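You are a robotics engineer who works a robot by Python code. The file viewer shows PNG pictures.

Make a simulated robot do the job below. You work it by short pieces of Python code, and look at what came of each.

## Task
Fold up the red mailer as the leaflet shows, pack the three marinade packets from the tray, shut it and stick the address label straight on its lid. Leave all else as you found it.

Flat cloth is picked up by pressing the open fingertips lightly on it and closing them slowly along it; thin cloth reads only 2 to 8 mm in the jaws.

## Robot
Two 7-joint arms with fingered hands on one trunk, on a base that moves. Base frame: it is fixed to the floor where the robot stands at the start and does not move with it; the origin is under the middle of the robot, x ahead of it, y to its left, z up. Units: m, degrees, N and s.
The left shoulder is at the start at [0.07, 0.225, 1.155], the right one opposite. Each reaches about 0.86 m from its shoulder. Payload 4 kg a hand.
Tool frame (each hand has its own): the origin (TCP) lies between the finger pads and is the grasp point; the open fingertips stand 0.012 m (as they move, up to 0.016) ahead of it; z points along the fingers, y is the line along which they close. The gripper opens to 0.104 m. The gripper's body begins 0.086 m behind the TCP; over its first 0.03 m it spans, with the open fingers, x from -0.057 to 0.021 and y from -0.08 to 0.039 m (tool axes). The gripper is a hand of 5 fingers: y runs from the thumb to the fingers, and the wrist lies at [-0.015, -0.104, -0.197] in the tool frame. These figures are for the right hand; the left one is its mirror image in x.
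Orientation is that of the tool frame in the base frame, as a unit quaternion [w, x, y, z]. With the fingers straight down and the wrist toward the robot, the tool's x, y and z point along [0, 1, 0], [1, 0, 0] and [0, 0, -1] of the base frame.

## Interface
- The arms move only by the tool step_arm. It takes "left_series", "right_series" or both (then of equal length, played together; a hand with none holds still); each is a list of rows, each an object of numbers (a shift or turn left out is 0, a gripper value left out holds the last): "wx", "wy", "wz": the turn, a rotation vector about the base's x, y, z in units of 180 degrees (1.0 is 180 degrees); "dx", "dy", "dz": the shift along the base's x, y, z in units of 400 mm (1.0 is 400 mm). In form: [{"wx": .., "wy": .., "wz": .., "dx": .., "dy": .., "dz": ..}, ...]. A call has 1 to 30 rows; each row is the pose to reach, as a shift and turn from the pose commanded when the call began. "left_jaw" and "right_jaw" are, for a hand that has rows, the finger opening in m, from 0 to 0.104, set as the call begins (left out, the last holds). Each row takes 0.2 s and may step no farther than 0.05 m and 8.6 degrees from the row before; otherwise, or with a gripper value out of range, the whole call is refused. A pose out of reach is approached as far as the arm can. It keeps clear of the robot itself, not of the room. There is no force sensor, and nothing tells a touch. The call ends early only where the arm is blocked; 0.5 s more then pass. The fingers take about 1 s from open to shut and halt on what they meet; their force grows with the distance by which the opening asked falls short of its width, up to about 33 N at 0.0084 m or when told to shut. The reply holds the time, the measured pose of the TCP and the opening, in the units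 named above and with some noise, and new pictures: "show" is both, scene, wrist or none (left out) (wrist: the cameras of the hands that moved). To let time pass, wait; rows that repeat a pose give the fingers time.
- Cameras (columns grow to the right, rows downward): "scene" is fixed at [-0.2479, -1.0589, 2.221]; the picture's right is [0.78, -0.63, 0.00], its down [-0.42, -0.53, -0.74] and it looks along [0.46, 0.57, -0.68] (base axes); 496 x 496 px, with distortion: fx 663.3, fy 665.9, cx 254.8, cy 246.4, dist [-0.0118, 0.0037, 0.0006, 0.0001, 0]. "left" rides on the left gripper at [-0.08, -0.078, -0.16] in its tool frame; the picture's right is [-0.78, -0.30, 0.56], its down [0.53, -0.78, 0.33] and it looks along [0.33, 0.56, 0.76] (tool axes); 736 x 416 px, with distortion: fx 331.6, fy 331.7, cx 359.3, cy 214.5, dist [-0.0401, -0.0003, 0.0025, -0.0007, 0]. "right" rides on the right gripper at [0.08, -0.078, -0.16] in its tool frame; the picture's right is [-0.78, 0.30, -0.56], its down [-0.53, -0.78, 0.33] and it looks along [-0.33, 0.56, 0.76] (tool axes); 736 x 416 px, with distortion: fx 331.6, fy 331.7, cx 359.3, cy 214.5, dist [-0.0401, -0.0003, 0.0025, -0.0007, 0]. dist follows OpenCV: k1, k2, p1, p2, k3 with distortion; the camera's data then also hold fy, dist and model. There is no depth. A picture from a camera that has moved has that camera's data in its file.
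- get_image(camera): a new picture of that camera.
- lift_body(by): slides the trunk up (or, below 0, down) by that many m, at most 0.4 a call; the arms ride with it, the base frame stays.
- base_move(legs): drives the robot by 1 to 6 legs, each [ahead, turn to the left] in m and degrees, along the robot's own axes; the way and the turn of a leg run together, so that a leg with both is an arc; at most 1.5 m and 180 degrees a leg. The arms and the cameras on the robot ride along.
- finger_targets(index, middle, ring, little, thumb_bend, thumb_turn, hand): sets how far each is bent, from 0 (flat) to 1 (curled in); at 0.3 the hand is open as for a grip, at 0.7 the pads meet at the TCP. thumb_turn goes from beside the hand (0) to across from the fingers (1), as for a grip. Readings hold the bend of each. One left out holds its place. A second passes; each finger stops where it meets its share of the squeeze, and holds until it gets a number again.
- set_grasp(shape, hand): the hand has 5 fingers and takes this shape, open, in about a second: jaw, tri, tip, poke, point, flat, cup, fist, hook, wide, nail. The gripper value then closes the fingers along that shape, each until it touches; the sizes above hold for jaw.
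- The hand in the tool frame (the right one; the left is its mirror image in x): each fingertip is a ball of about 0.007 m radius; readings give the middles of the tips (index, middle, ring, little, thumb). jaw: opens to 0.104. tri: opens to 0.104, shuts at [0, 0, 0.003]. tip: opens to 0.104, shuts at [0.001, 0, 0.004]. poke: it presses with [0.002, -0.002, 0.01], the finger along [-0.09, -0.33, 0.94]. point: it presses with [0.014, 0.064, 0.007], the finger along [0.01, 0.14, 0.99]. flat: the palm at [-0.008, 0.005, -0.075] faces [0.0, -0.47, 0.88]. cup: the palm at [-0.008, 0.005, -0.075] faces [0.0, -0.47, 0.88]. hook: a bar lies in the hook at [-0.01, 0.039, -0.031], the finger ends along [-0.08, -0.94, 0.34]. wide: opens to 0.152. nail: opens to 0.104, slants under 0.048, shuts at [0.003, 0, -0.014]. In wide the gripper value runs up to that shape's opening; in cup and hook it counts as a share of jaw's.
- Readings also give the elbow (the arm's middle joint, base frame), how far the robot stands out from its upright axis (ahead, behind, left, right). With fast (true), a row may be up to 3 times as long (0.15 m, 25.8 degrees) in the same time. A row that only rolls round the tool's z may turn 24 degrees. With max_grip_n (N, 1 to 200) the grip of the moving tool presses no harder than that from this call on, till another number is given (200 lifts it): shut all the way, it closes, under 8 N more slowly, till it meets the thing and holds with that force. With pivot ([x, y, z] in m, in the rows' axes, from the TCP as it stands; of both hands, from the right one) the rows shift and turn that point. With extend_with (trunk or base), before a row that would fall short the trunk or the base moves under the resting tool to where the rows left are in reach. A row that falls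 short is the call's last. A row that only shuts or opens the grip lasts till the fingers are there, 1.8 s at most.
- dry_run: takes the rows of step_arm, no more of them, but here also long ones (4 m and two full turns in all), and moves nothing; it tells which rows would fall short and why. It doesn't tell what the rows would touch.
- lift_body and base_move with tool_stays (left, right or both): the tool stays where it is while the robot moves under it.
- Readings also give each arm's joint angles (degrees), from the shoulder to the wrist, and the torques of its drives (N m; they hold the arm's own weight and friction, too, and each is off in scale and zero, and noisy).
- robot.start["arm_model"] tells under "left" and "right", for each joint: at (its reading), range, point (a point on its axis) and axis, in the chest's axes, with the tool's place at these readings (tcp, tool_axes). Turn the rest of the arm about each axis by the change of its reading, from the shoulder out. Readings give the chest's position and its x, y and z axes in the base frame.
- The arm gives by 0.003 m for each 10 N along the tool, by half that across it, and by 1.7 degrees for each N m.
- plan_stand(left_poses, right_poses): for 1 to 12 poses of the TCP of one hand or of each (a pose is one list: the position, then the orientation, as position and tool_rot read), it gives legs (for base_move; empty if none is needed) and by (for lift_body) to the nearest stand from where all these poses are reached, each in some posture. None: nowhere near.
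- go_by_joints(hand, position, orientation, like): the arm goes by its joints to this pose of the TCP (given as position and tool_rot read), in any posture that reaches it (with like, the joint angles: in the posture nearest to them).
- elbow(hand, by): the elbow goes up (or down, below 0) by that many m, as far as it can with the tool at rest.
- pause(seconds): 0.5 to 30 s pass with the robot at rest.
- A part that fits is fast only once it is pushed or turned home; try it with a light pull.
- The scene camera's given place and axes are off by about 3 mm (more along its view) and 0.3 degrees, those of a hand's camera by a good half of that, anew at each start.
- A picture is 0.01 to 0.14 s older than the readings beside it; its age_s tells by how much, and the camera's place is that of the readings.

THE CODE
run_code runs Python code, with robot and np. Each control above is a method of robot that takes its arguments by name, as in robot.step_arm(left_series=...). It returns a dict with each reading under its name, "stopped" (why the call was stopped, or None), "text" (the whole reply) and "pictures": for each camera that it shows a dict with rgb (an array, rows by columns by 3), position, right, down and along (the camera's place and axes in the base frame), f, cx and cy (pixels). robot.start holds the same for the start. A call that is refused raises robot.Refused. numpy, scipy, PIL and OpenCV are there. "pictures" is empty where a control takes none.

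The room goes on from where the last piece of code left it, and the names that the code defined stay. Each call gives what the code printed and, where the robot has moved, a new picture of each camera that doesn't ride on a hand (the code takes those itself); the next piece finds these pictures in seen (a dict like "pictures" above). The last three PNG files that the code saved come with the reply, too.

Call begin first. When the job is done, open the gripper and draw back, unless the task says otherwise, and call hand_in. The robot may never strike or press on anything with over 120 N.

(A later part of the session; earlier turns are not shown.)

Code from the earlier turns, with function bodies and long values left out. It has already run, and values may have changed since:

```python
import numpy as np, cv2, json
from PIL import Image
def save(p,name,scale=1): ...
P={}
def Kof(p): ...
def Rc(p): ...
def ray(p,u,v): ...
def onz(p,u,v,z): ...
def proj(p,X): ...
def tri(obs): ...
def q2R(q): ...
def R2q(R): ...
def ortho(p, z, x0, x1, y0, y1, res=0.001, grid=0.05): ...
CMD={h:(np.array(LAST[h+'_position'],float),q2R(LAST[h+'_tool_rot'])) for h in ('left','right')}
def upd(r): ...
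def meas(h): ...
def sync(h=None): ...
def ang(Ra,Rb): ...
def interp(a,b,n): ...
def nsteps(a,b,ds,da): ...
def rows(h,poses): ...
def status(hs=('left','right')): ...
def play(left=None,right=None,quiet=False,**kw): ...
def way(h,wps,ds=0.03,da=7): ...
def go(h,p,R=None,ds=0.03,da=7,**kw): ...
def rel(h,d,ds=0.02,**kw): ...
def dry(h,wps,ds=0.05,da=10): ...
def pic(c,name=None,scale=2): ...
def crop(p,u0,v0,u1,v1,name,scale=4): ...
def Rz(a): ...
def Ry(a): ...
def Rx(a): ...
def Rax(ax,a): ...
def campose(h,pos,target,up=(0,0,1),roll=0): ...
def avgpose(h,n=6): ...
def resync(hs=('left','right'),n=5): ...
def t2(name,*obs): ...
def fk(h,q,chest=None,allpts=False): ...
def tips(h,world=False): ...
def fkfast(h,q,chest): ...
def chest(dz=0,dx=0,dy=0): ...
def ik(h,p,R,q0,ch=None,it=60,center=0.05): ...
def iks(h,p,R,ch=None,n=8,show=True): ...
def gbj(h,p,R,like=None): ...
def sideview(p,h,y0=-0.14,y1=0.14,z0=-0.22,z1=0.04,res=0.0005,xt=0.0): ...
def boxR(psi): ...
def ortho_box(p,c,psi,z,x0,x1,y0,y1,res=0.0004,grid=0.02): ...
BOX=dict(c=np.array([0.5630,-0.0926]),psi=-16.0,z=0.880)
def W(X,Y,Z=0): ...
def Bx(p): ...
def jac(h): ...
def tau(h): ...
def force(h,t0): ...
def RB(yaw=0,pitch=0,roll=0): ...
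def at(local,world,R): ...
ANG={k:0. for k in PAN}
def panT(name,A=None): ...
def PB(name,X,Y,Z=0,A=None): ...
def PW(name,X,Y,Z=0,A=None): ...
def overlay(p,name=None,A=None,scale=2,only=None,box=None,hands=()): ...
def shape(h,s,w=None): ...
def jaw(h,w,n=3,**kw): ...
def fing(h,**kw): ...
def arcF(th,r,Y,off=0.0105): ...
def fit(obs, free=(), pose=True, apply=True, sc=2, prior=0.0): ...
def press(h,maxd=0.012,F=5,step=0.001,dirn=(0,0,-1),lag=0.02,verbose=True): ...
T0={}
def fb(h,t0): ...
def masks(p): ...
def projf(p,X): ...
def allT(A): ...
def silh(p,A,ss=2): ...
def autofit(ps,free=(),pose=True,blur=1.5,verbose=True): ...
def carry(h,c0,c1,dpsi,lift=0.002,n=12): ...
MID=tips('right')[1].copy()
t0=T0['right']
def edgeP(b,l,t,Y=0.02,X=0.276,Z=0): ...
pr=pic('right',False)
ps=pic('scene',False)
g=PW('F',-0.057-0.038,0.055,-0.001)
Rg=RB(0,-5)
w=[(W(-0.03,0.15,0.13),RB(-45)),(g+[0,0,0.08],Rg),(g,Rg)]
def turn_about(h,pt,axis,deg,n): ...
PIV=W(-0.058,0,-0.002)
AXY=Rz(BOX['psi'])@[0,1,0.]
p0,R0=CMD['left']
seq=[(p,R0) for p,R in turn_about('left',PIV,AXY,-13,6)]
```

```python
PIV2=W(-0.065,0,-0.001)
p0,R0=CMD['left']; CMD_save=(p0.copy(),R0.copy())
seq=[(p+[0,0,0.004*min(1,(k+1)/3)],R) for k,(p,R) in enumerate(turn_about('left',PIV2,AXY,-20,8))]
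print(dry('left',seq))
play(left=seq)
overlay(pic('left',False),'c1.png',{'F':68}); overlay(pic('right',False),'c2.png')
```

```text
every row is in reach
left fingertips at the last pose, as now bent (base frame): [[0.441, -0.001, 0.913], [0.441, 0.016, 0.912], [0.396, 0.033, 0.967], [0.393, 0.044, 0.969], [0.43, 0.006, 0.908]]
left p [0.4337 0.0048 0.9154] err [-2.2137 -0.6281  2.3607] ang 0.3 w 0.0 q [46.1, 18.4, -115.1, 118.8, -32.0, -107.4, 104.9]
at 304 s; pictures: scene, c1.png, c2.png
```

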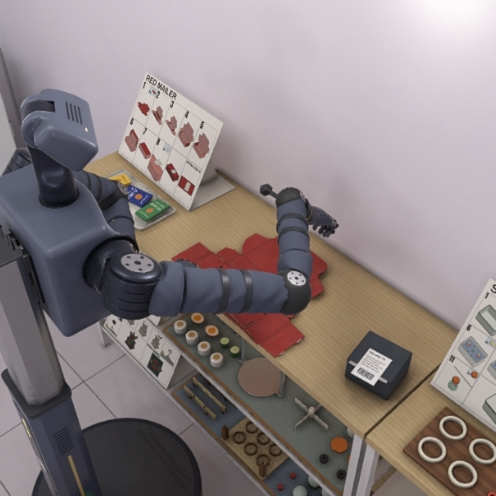

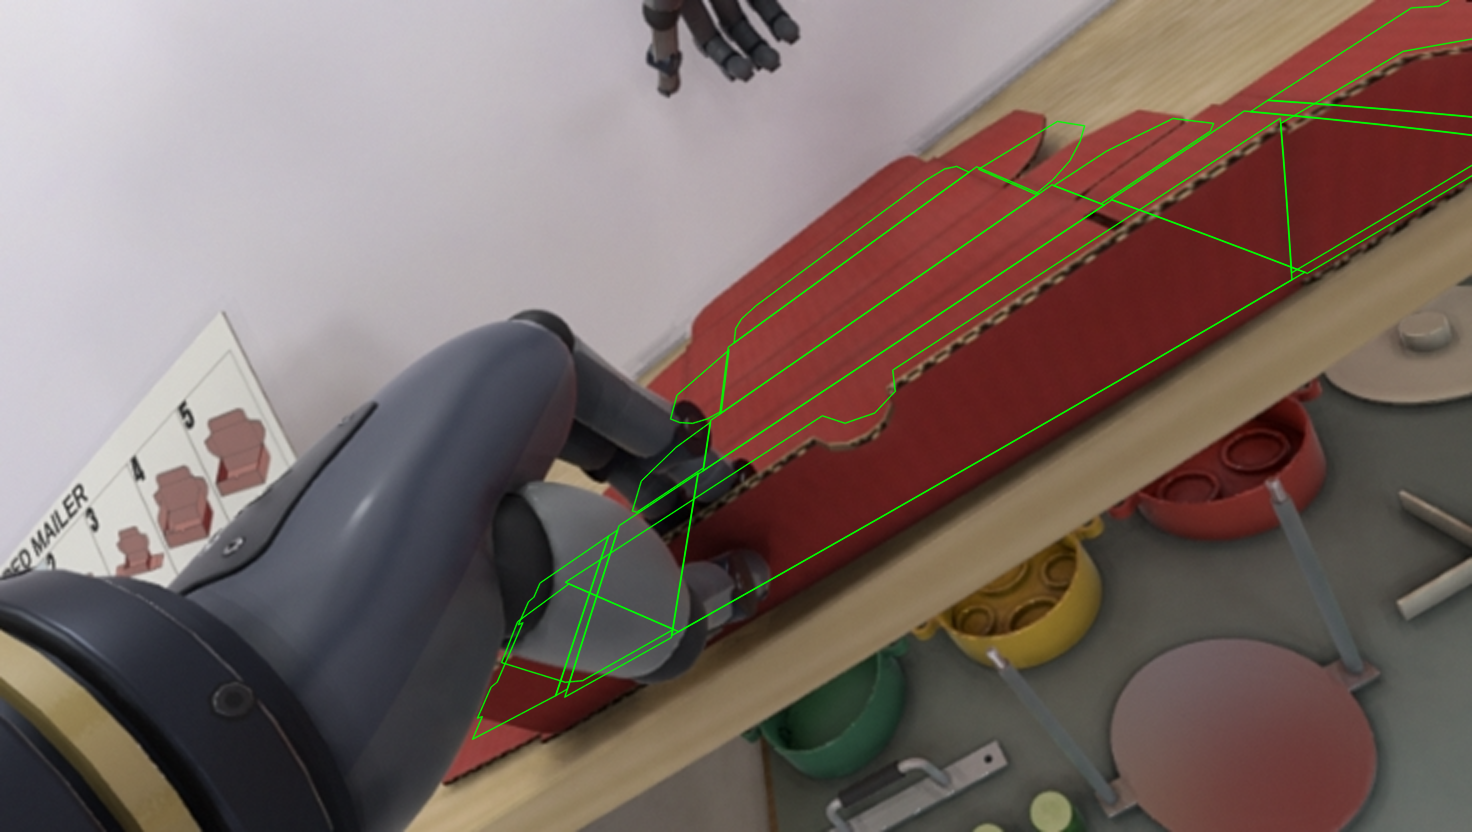

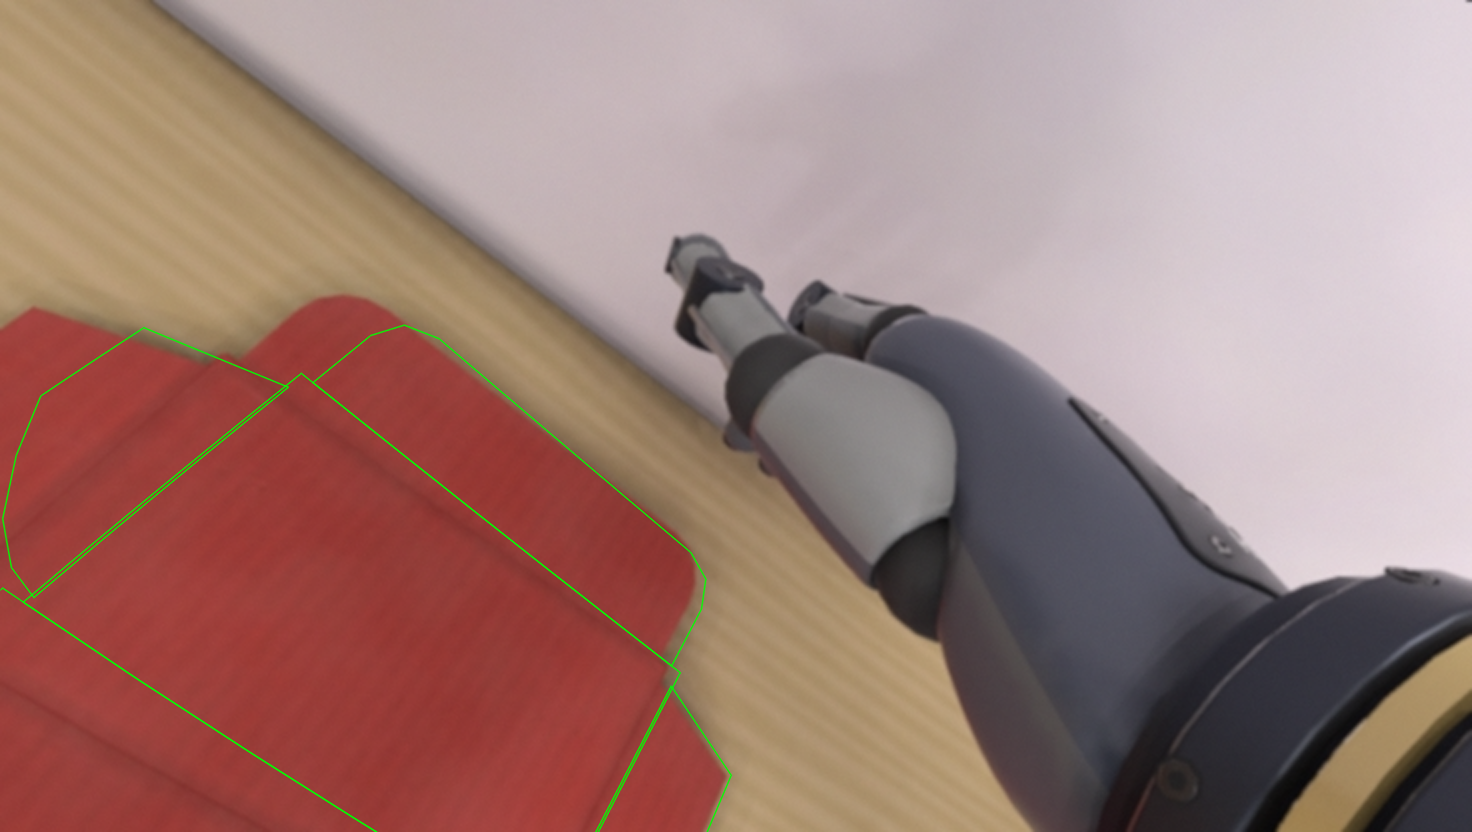

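```python
pl,pr=P['left'],P['right']
for nm,a,b in [('wingR',(1018,111),(728,772)),('lidR',(934,159),(666,678))]:
    X,e=tri([(pl,a[0]/2,a[1]/2),(pr,b[0]/2,b[1]/2)]); print(nm,Bx(X),e)
# planar fit with tilt from the right picture
from scipy.optimize import least_squares
obs=[(pr,(.201,.150),(34,307)),(pr,(.2245,.103),(227,353)),(pr,(.2245,-.103),(667,680)),(pr,(.201,-.150),(728,772)),(pl,(.201,-.150),(1018,111)),(pl,(.163,-.150),(1045,118)),(pl,(.2245,-.103),(934,159))]
def mdl(x,X,Y): return W(x[0],x[1],x[2])+Rz(BOX['psi']+x[3])@Ry(-x[4])@Rx(x[5])@np.array([X-0.2,Y,0])
s=least_squares(lambda x:np.concatenate([proj(p,mdl(x,*q))[0]-np.array(uv)/2 for p,q,uv in obs]),[0.2,0,0.02,0,5,0],x_scale=[.001,.001,.001,1,1,1])
print(s.x,np.round(s.fun,1)); E=[Bx(mdl(s.x,0.276,y)) for y in (-0.06,0,0.06)]; print(E)
```

```text
wingR [ 0.1956 -0.134   0.0204] [0.00113489070293382, 0.0011348907029338124]
lidR [ 0.2099 -0.0845  0.0244] [0.0025327665013467025, 0.0025327665013467194]
[ 0.1854  0.016   0.0194  2.4168  4.5725 -0.6648] [ 1.3  0.  -2.5 -0.8 -0.6 -5.9 -2.3  2.6  0.9 -1.3  2.4 -1.7  2.2 -1.7]
[array([ 0.2635, -0.0407,  0.0262]), array([0.2611, 0.0192, 0.0255]), array([0.2586, 0.0791, 0.0248])]
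at 304 s; pictures: none, as the robot has not moved
```

```python
play(left=turn_about('left',PIV2,AXY,-4,2))
Ym=0.066
w=[at(MID,W(0.292,Ym,0.10),RB(2)),at(MID,W(0.292,Ym,0.010),RB(2))]
print(dry('right',w)); play(right=way('right',w,0.015))
pl=pic('left',False); pr=pic('right',False); overlay(pl,'c1.png',only=['tuck'],hands=['right'],scale=4,box=(280,20,560,220)); overlay(pr,'c2.png',only=['tuck'],hands=['right'])
```

```text
left p [0.4317 0.0048 0.9147] err [-1.9915 -0.7358  3.0301] ang 0.6 w 0.0 q [43.1, 18.6, -115.4, 116.7, -39.2, -107.4, 104.1]
every row is in reach
right fingertips at the last pose, as now bent (base frame): [[0.806, 0.018, 0.898], [0.81, 0.0, 0.892], [0.804, -0.018, 0.896], [0.794, -0.037, 0.912], [0.822, 0.058, 0.923]]
right p [0.7741 0.0098 0.8792] err [-0.056  -0.1449 -1.5   ] ang 0.3 w 0.0397 q [63.6, -4.8, -78.5, 33.4, 33.6, -49.6, 54.3]
at 308 s; pictures: scene, c1.png, c2.png
```

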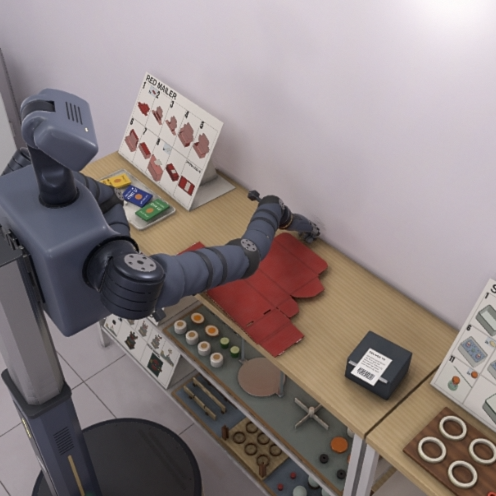

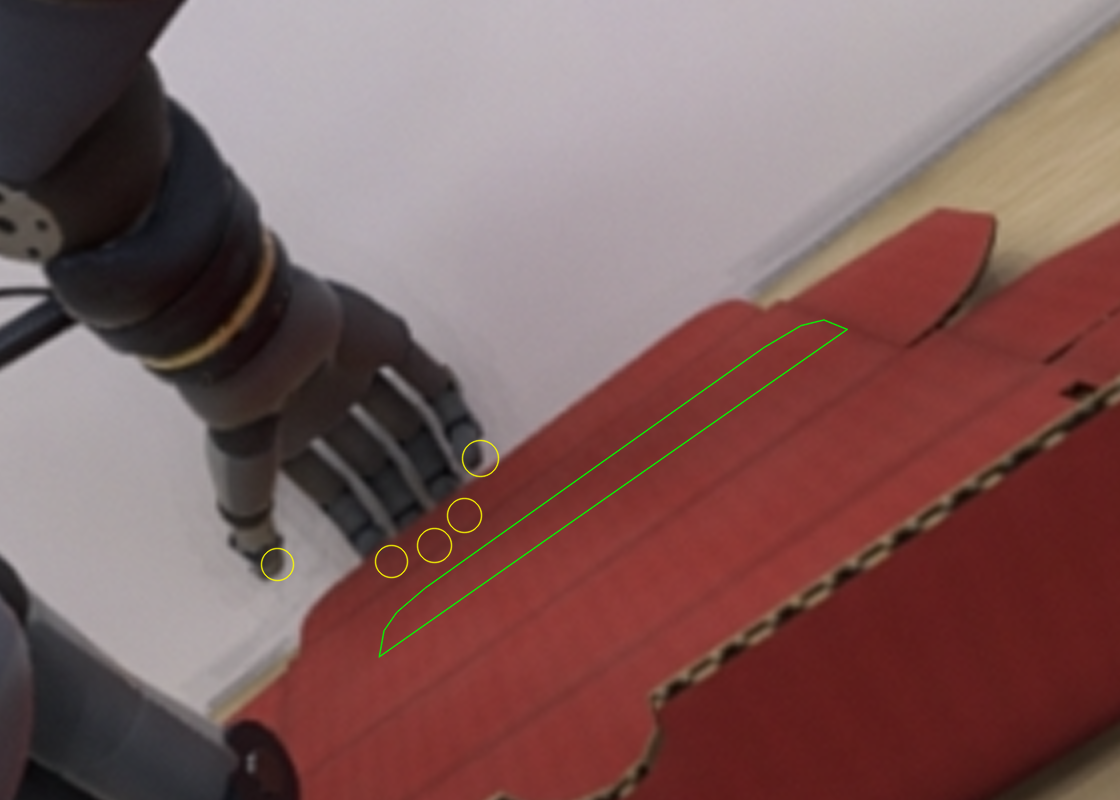

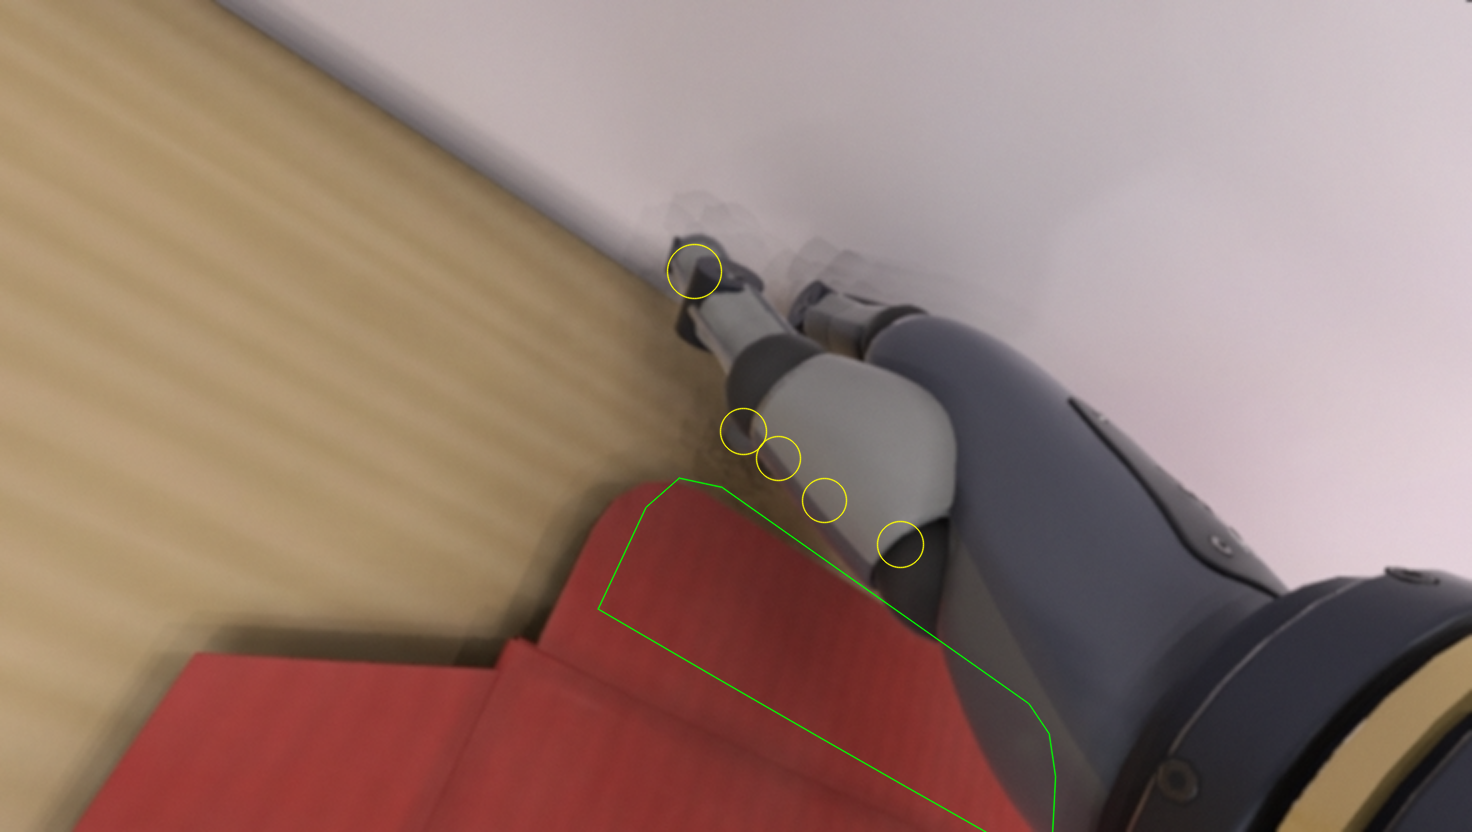

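```python
def L4(u,v): return (2*(280+u/4),2*(20+v/4))
obs=[(pr,(.201,.150),(196,653)),(pr,(.2245,.103),(516,638)),(pr,(.217,.102),(496,668)),(pl,(.201,-.150),L4(941,208)),(pl,(.163,-.150),L4(994,214)),(pl,(.2245,-.103),L4(778,302)),(pl,(.2245,.103),L4(290,660))]
s=least_squares(lambda x:np.concatenate([proj(p,mdl(x,*q))[0]-np.array(uv)/2 for p,q,uv in obs]),[0.2,0,0.02,0,5,0],x_scale=[.001,.001,.001,1,1,1])
print(s.x,np.round(s.fun,1)); E=[Bx(mdl(s.x,0.276,y)) for y in (-0.06,0,0.06,0.0975)]; print(E)
print([Bx(t) for t in tips('right',True)])
```

```text
[0.1885 0.0146 0.0193 4.5013 4.2784 0.0302] [-0.7  0.6 -2.  -3.1  1.8  1.   0.3 -0.4  1.8 -0.6  1.5 -1.3  0.3  0.4]
[array([ 0.2687, -0.0393,  0.0249]), array([0.264 , 0.0205, 0.025 ]), array([0.2593, 0.0804, 0.025 ]), array([0.2564, 0.1177, 0.025 ])]
[array([0.2874, 0.0846, 0.0143]), array([0.2915, 0.0672, 0.0087]), array([0.286 , 0.0489, 0.0126]), array([0.2773, 0.0296, 0.0288]), array([0.299 , 0.1268, 0.0405])]
at 308 s; pictures: none, as the robot has not moved
```

```python
fing('right',little=0.25); print(tips('right'))
go('right',*at(MID,W(0.28,Ym,0.009),RB(4)),ds=0.006,quiet=True)
go('right',*at(MID,W(0.253,Ym,0.009),RB(4)),ds=0.005)
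rel('right',[0,0,0.005],quiet=True)
a=overlay(pic('left',False),None,only=['none'],hands=['right'],scale=4,box=(280,20,560,220))
# set the front down again
play(left=turn_about('left',W(-0.068,0,-0.001),AXY,32,12))
jaw('left',0.05,max_grip_n=200); rel('left',[0,0,0.09],quiet=True)
pl=pic('left',False); pr=pic('right',False)
BOX['c']=W(-0.01,0.004)[:2]; BOX['psi']+=3; ANG.update(B=4,lid=3,tuck=1,F=92)
autofit([pl,pr],['B'])
Image.fromarray(a).save('c1.png'); overlay(pl,'c2.png',hands=['right']); overlay(pr,'c3.png',hands=['right'])
```

```text
[[ 0.0075  0.0336 -0.0167]
 [-0.01    0.037  -0.011 ]
 [-0.0281  0.0308 -0.0149]
 [-0.0433  0.0253 -0.0206]
 [ 0.0492  0.0469 -0.0429]]
right p [0.7341 0.0106 0.8805] err [-0.7159  0.0778  0.8   ] ang 0.2 w 0.0353 q [62.0, 3.7, -82.7, 52.8, 31.2, -56.2, 62.7]
left p [0.4502 0.0043 0.9167] err [-2.6791 -0.3059  0.3763] ang 0.2 w 0.0 q [44.8, 22.8, -89.9, 121.9, 2.9, -97.1, 88.1]
c [ 0.5056 -0.0501] psi 0.1 {'B': 7.4} rms 0.071
at 319 s; pictures: scene, c1.png, c2.png, c3.png
```

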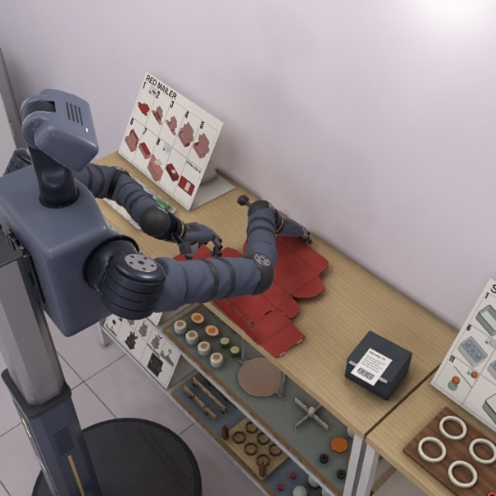

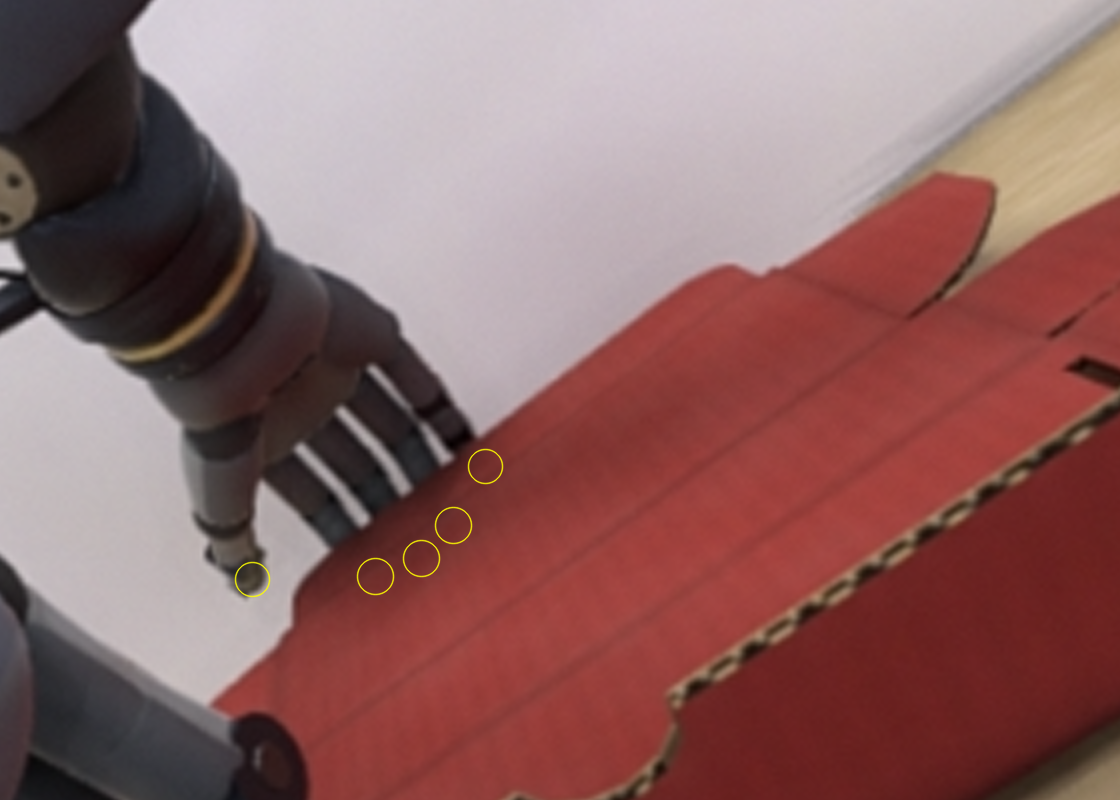

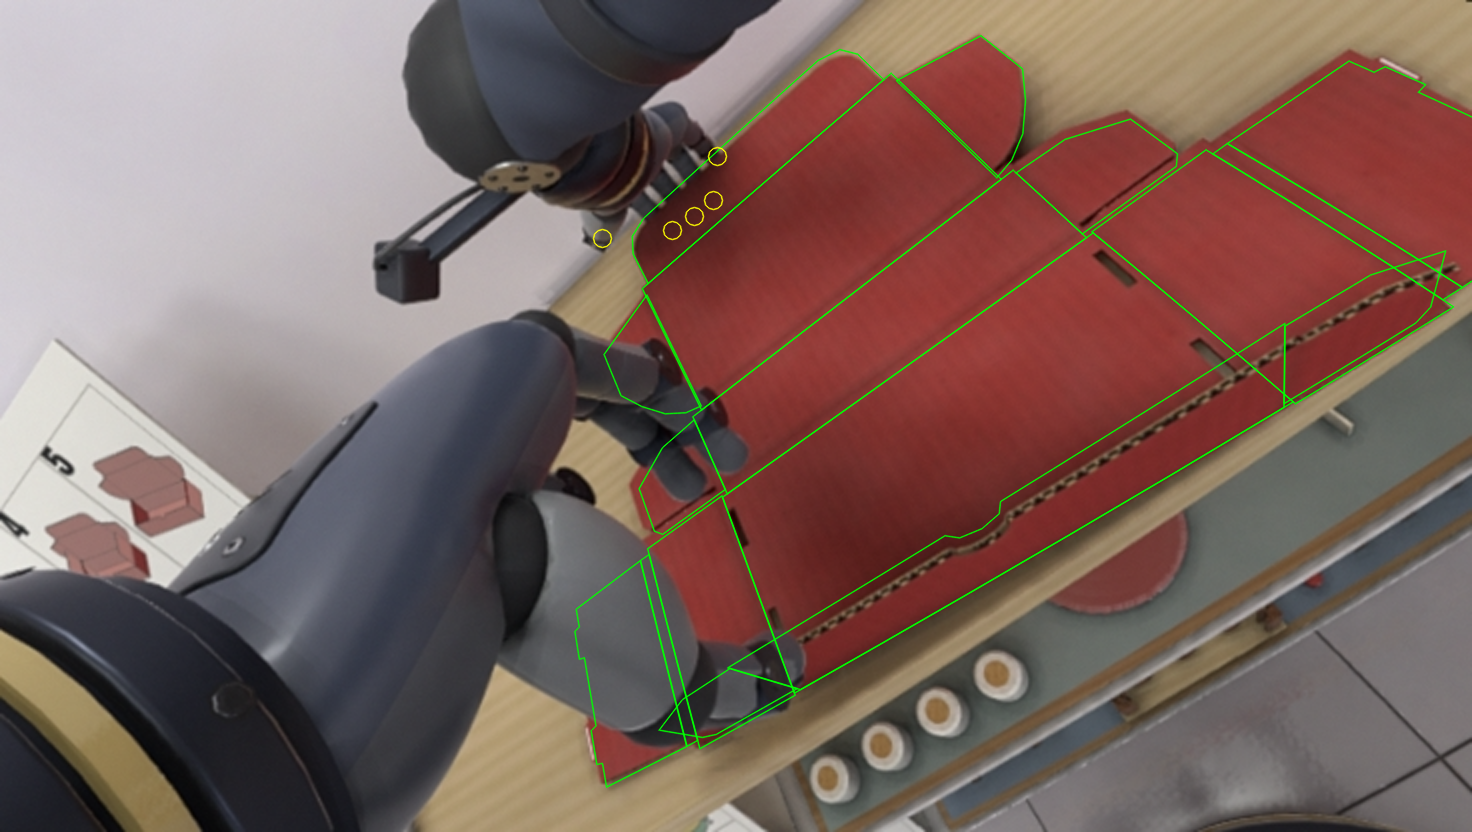

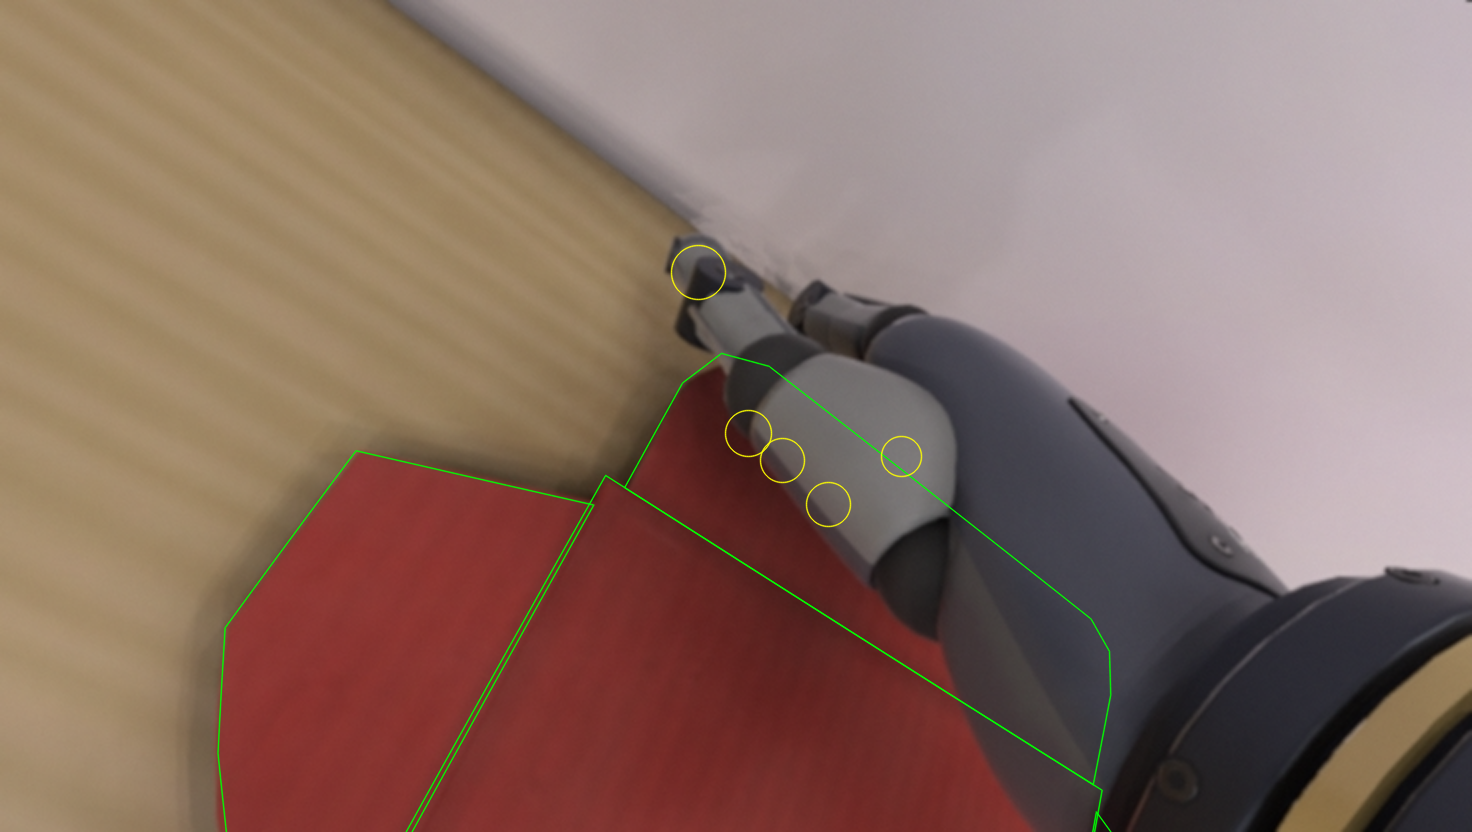

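```python
play(left=way('left',[(W(-0.01,0.17,0.12),RB(-50))]),quiet=True)
shape('left','tip',0.012)
play(left=way('left',[(W(0.005,0.203,0.08),RB(-90)),(W(0.005,0.203,0.024),RB(-90))],0.02))
press('left',0.028,F=22,step=0.002); print([Bx(t) for t in tips('left',True)[[0,4]]])
pl=pic('left',False); pr=pic('right',False)
ANG['F']=90
autofit([pl,pr],['B','lid'])
overlay(pl,'c2.png',hands=['right']); overlay(pr,'c3.png',hands=['right']); print([Bx(t) for t in tips('right',True)])
```

```text
left p [0.5082 0.1525 0.9045] err [-2.0572 -0.4059 -1.    ] ang 0.2 w 0.0098 q [58.6, 51.6, -84.6, 99.6, 98.2, -48.8, -55.2]
press left [(1.3, -2.3), (1.4, -1.7), (2.6, -0.4), (2.6, -0.1), (2.5, 0.6), (10.5, 2.9), (10.3, 4.9), (14.9, 7.9), (18.8, 9.2), (22.6, 11.1)] tipsZ [0.0105 0.0611 0.0695 0.0759 0.0117]
[array([0.0034, 0.1898, 0.0105]), array([0.0046, 0.216 , 0.0117])]
c [ 0.5053 -0.0531] psi 0.6 {'B': 12.4, 'lid': -5.6} rms 0.063
[array([0.2615, 0.0681, 0.0219]), array([0.2651, 0.0506, 0.0162]), array([0.259 , 0.032 , 0.0196]), array([0.2888, 0.0117, 0.0259]), array([0.2745, 0.1099, 0.0481])]
at 333 s; pictures: scene, c2.png, c3.png
```

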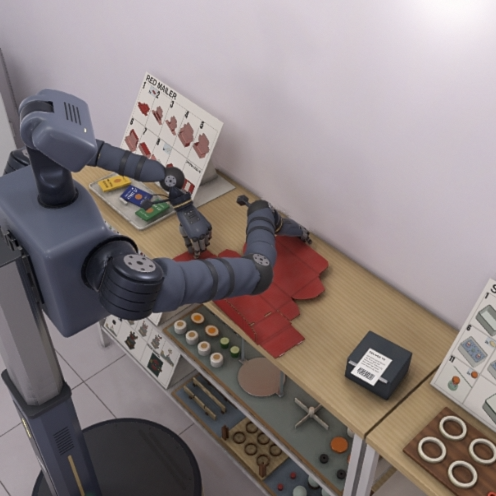

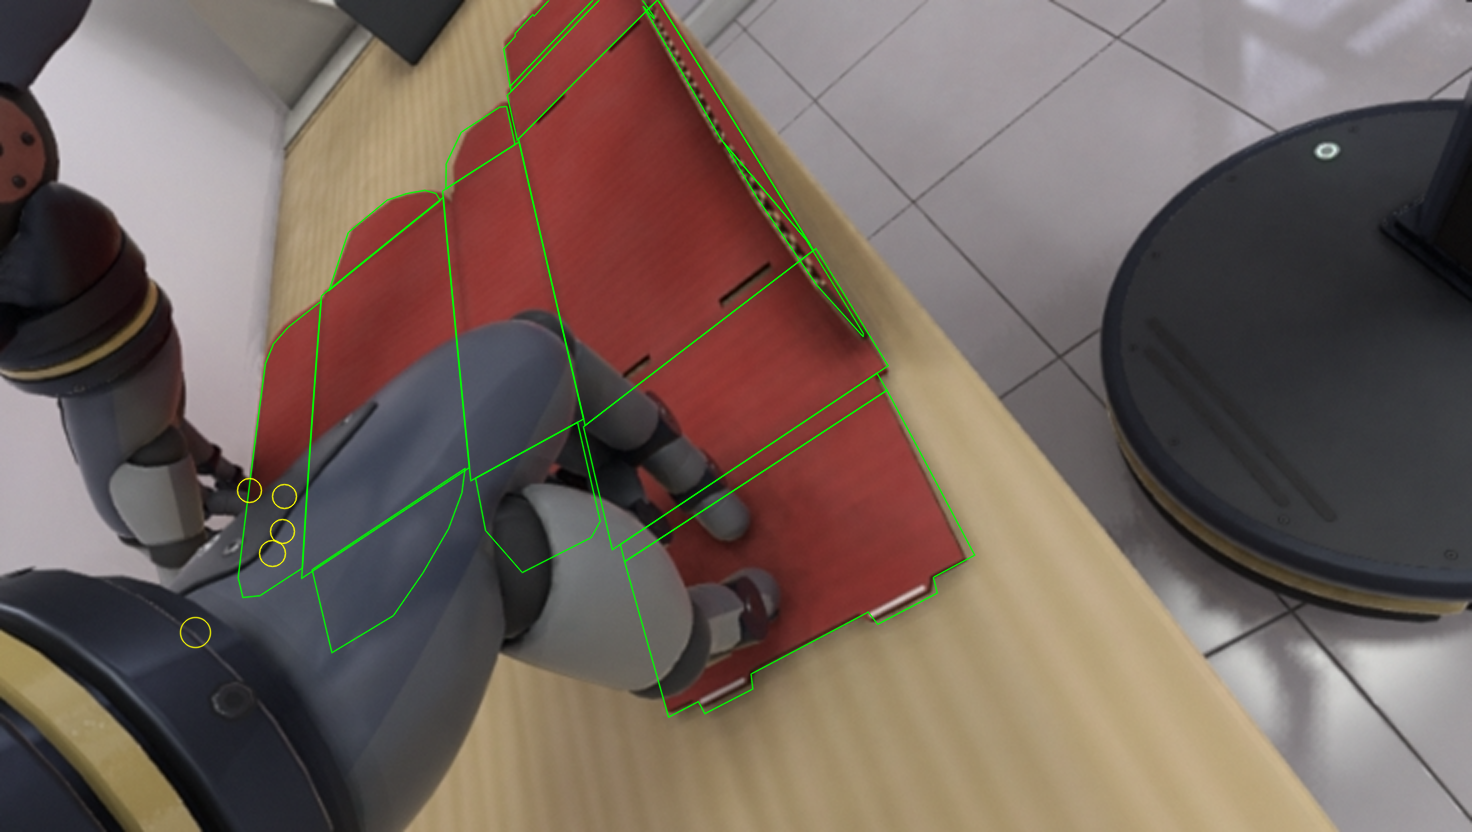

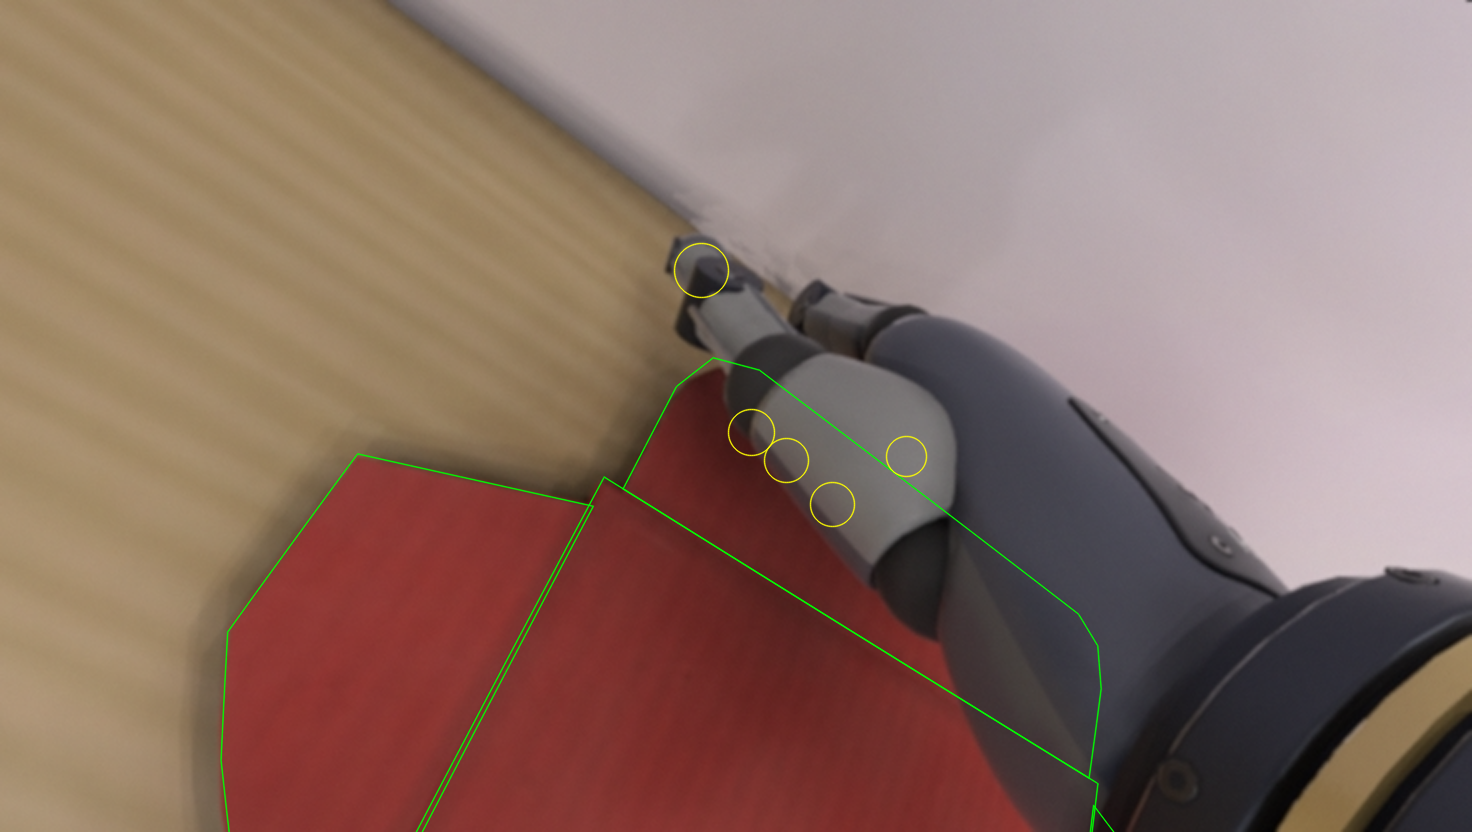

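```python
IDX=tips('right')[0].copy(); print(IDX)
def hookpose(b,l,t,depth,Y=0.066,pitch=0,yaw=0):
    return at(IDX,PW('tuck',0.276-depth,Y,-0.0105,{'B':b,'lid':l,'tuck':t}),RB(yaw,pitch))
seq=[hookpose(b,0.75*b,0.2*b,d) for b,d in [(7,0.012),(10,0.012),(14,0.013),(18,0.015),(22,0.017),(26,0.019),(30,0.021),(35,0.024)]]
print(dry('right',seq)); t0=tau('right')
play(right=way('right',seq,0.012)); print(fb('right',t0),fb('left',T0['left']))
ANG.update(B=35,lid=26,tuck=7)
pl=pic('left',False); pr=pic('right',False); ps=pic('scene',False)
autofit([pl,pr],['B','lid','tuck'])
overlay(pl,'c2.png',hands=['right']); overlay(pr,'c3.png',hands=['right'])
```

```text
[ 0.0075  0.0336 -0.0167]
every row is in reach
right fingertips at the last pose, as now bent (base frame): [[0.68, 0.015, 1.034], [0.684, -0.003, 1.028], [0.678, -0.021, 1.032], [0.708, -0.041, 1.038], [0.695, 0.056, 1.059]]
right p [0.644  0.0042 1.0169] err [-4.0282 -2.684   1.028 ] ang 0.1 w 0.0353 q [69.2, 16.9, -79.4, 92.2, 35.1, -83.4, 72.8]
[-0.6  0.9  0.9] [-2.9  0.3 22.7]
c [ 0.5025 -0.0534] psi -0.6 {'B': 41.9, 'lid': 16.9, 'tuck': 0.6} rms 0.061
at 337 s; pictures: scene, c2.png, c3.png
```

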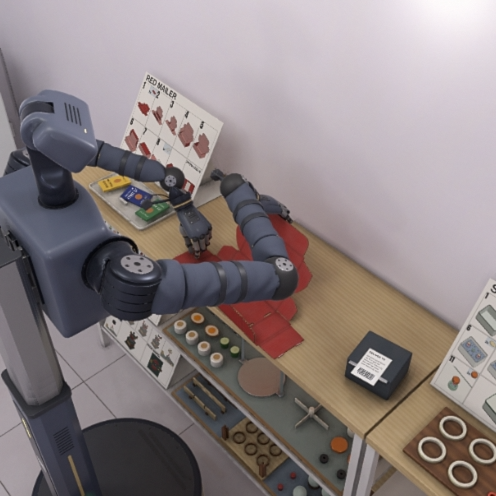

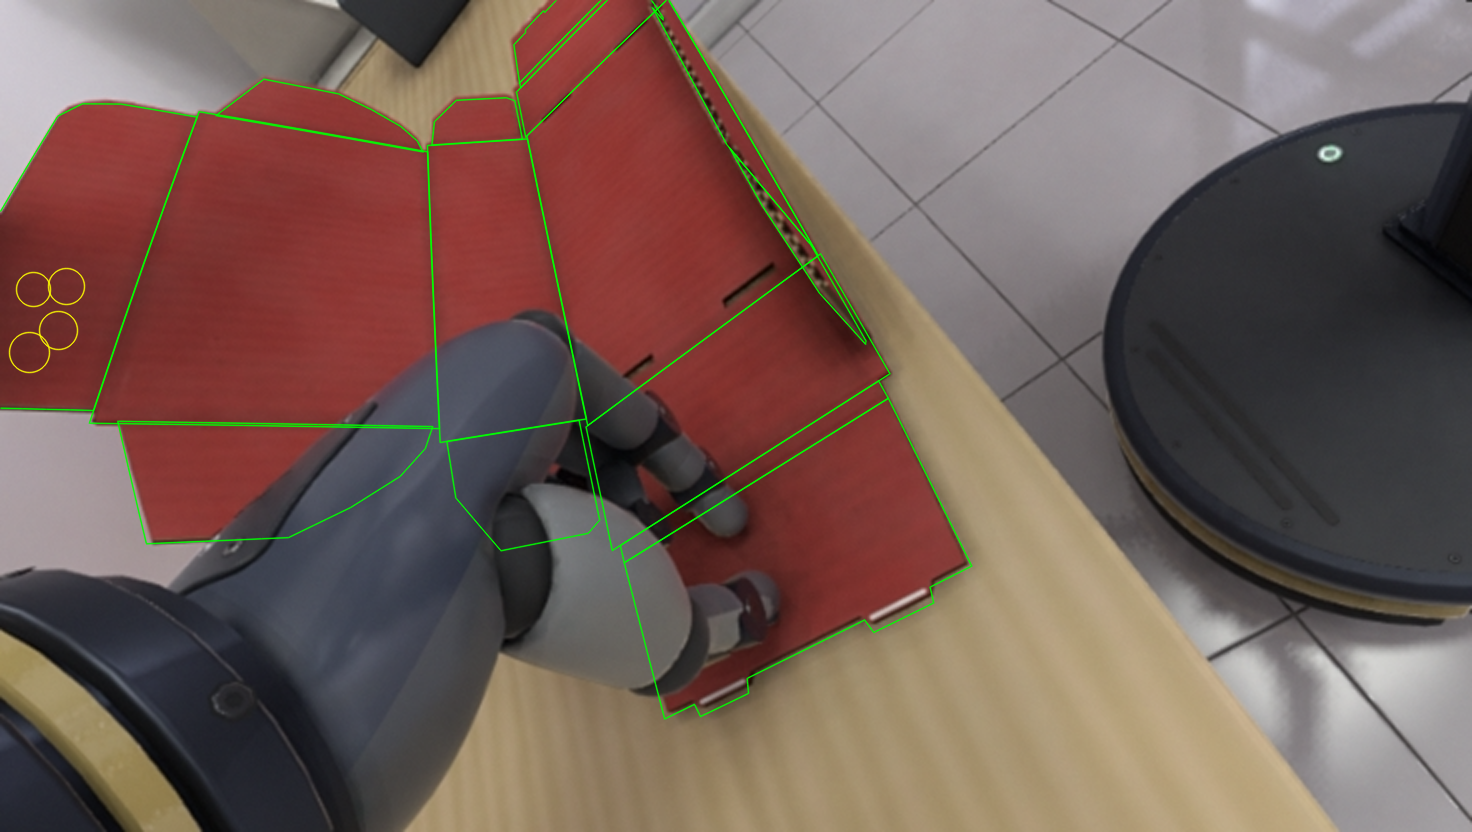

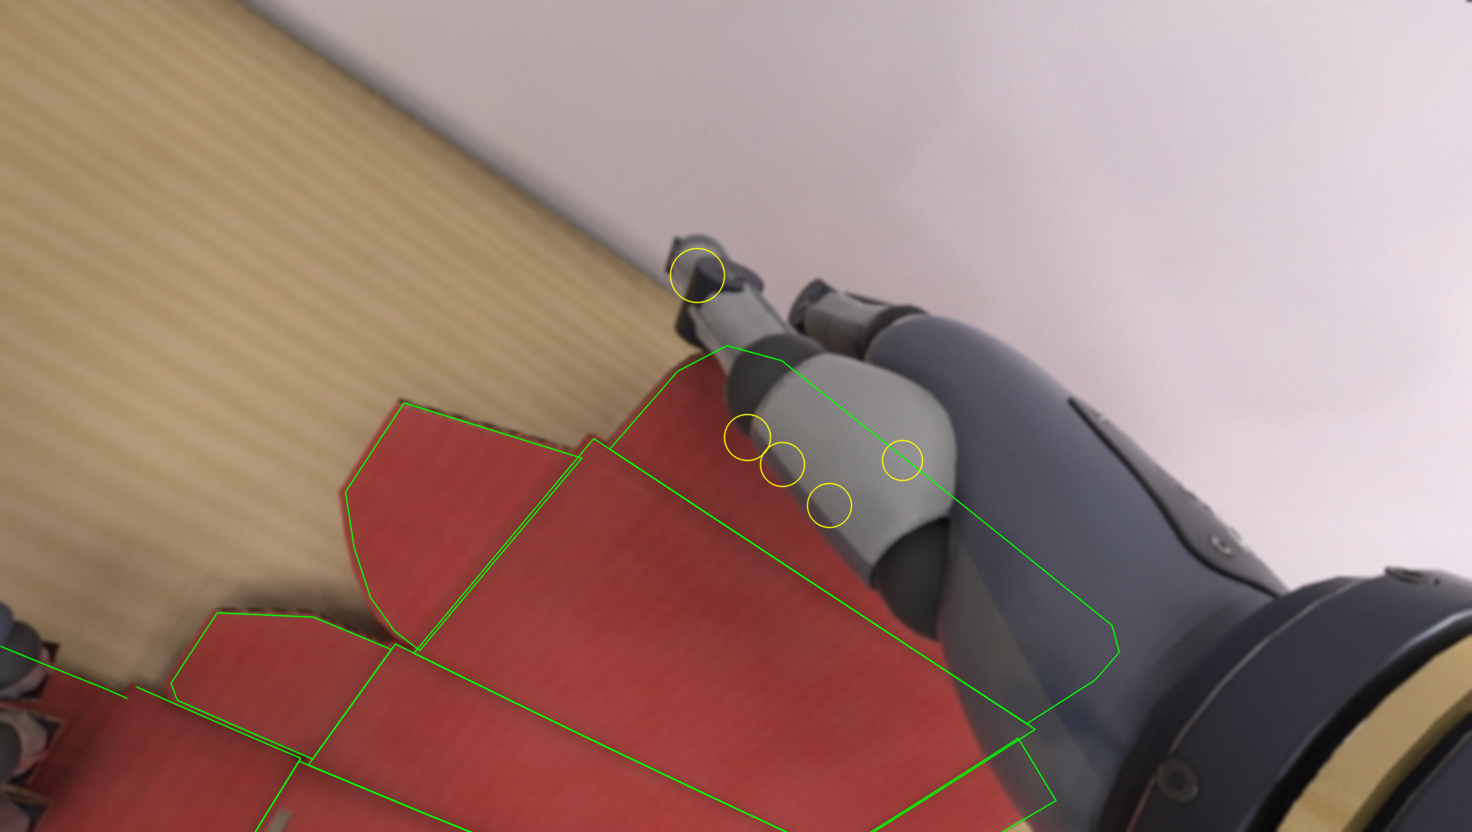

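```python
seq=[hookpose(b,l,2,d) for b,l,d in [(48,19,0.028),(55,20,0.03),(62,21,0.03),(70,22,0.03)]]
print(dry('right',seq))
play(right=way('right',seq,0.012)); print(fb('right',t0),fb('left',T0['left']))
ANG.update(B=70,lid=22,tuck=2)
pl=pic('left',False); pr=pic('right',False)
autofit([pl,pr],['B','lid','tuck']); overlay(pl,'c1.png',hands=['right'])
seq=[hookpose(b,l,2,d,pitch=pt) for b,l,d,pt in [(78,22,0.032,-3),(86,22,0.034,-6),(94,22,0.036,-9),(102,22,0.038,-12)]]
print(dry('right',seq))
```

```text
every row is in reach
right fingertips at the last pose, as now bent (base frame): [[0.584, 0.012, 1.068], [0.587, -0.006, 1.063], [0.582, -0.024, 1.067], [0.61, -0.045, 1.073], [0.599, 0.053, 1.094]]
right p [0.5485 0.0036 1.0524] err [-2.8374 -1.0127  1.4546] ang 0.3 w 0.0354 q [68.2, 19.3, -78.5, 113.2, 34.8, -99.3, 83.5]
[-1.5 -0.6  4.1] [-1.1 -2.3 19.9]
c [ 0.5034 -0.0537] psi -0.7 {'B': 74.6, 'lid': 15.1, 'tuck': -0.9} rms 0.054
every row is in reach
right fingertips at the last pose, as now bent (base frame): [[0.487, 0.013, 1.047], [0.489, -0.005, 1.041], [0.485, -0.024, 1.045], [0.513, -0.044, 1.046], [0.507, 0.054, 1.069]]
at 341 s; pictures: scene, c1.png
```

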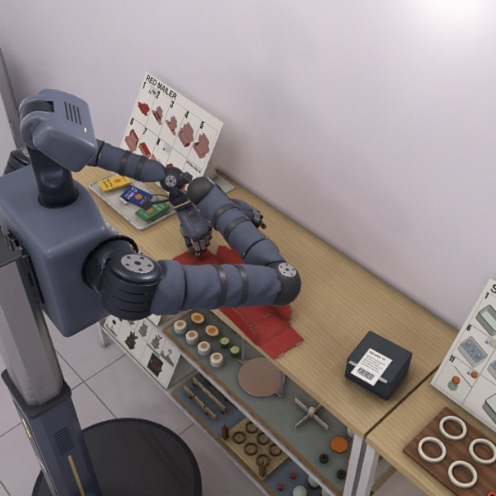

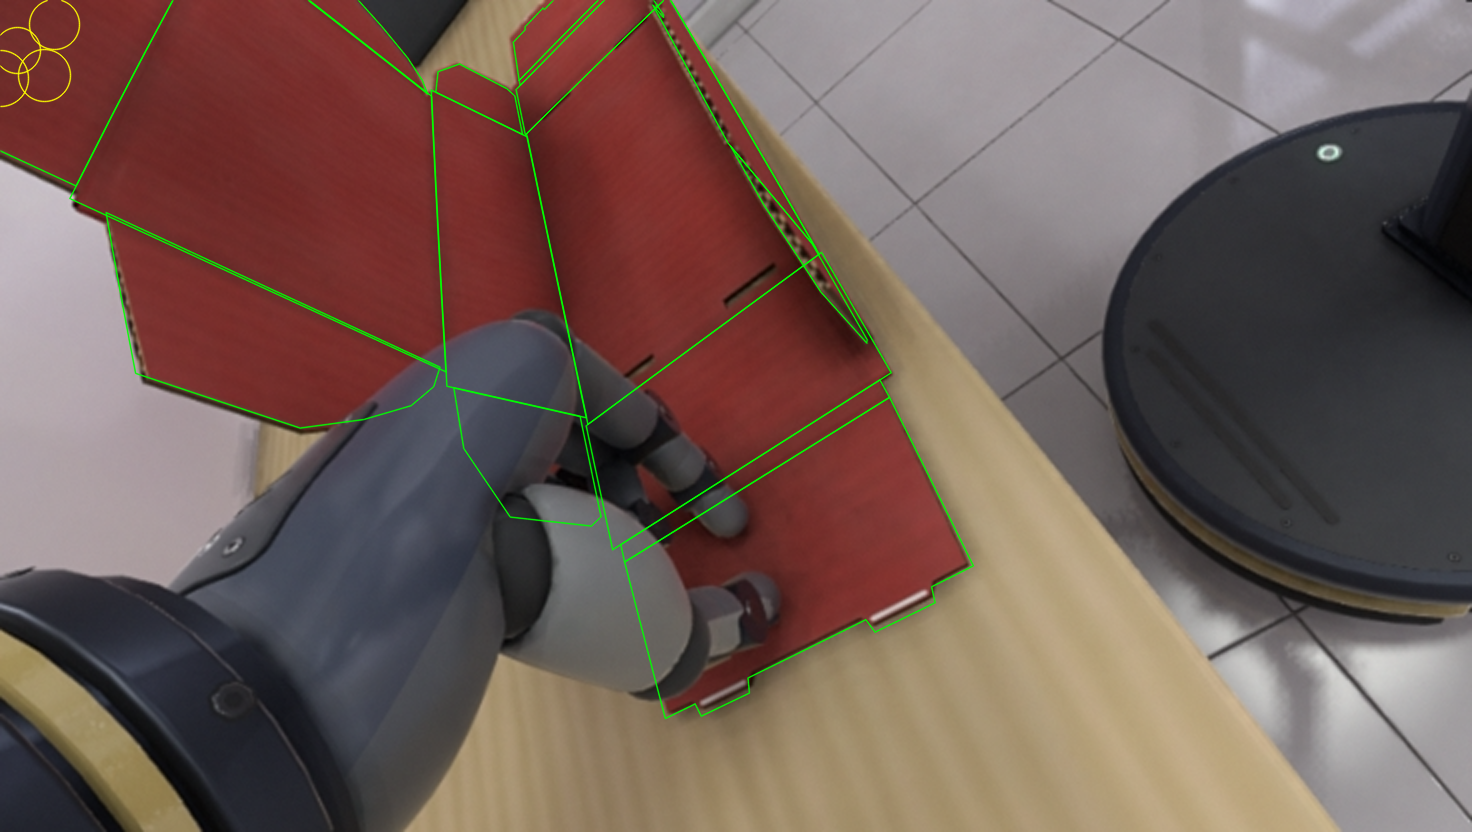

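```python
seq=[hookpose(b,l,0,d,pitch=pt) for b,l,d,pt in [(82,16,0.032,-3),(90,17,0.034,-6),(98,18,0.037,-9),(106,19,0.04,-12),(113,19,0.043,-15),(120,20,0.046,-17)]]
print(dry('right',seq))
play(right=way('right',seq,0.012)); print(fb('right',t0),fb('left',T0['left']))
ANG.update(B=120,lid=20,tuck=0)
pl=pic('left',False); pr=pic('right',False)
autofit([pl,pr],['B','lid']); overlay(pl,'c1.png',hands=['right']); overlay(pr,'c2.png',hands=['right','left'])
```

```text
every row is in reach
right fingertips at the last pose, as now bent (base frame): [[0.449, 0.014, 1.015], [0.451, -0.004, 1.008], [0.447, -0.023, 1.013], [0.476, -0.044, 1.011], [0.472, 0.054, 1.034]]
right p [0.4123 0.0055 1.0084] err [-1.2971 -0.4161  0.9647] ang 0.2 w 0.0354 q [69.0, 19.0, -87.5, 124.9, 51.3, -102.1, 101.4]
[-0.3 -0.1  8.7] [-0.7  0.3 20.7]
c [ 0.5022 -0.0541] psi -0.8 {'B': 122.2, 'lid': 17.9} rms 0.048
at 345 s; pictures: scene, c1.png, c2.png
```

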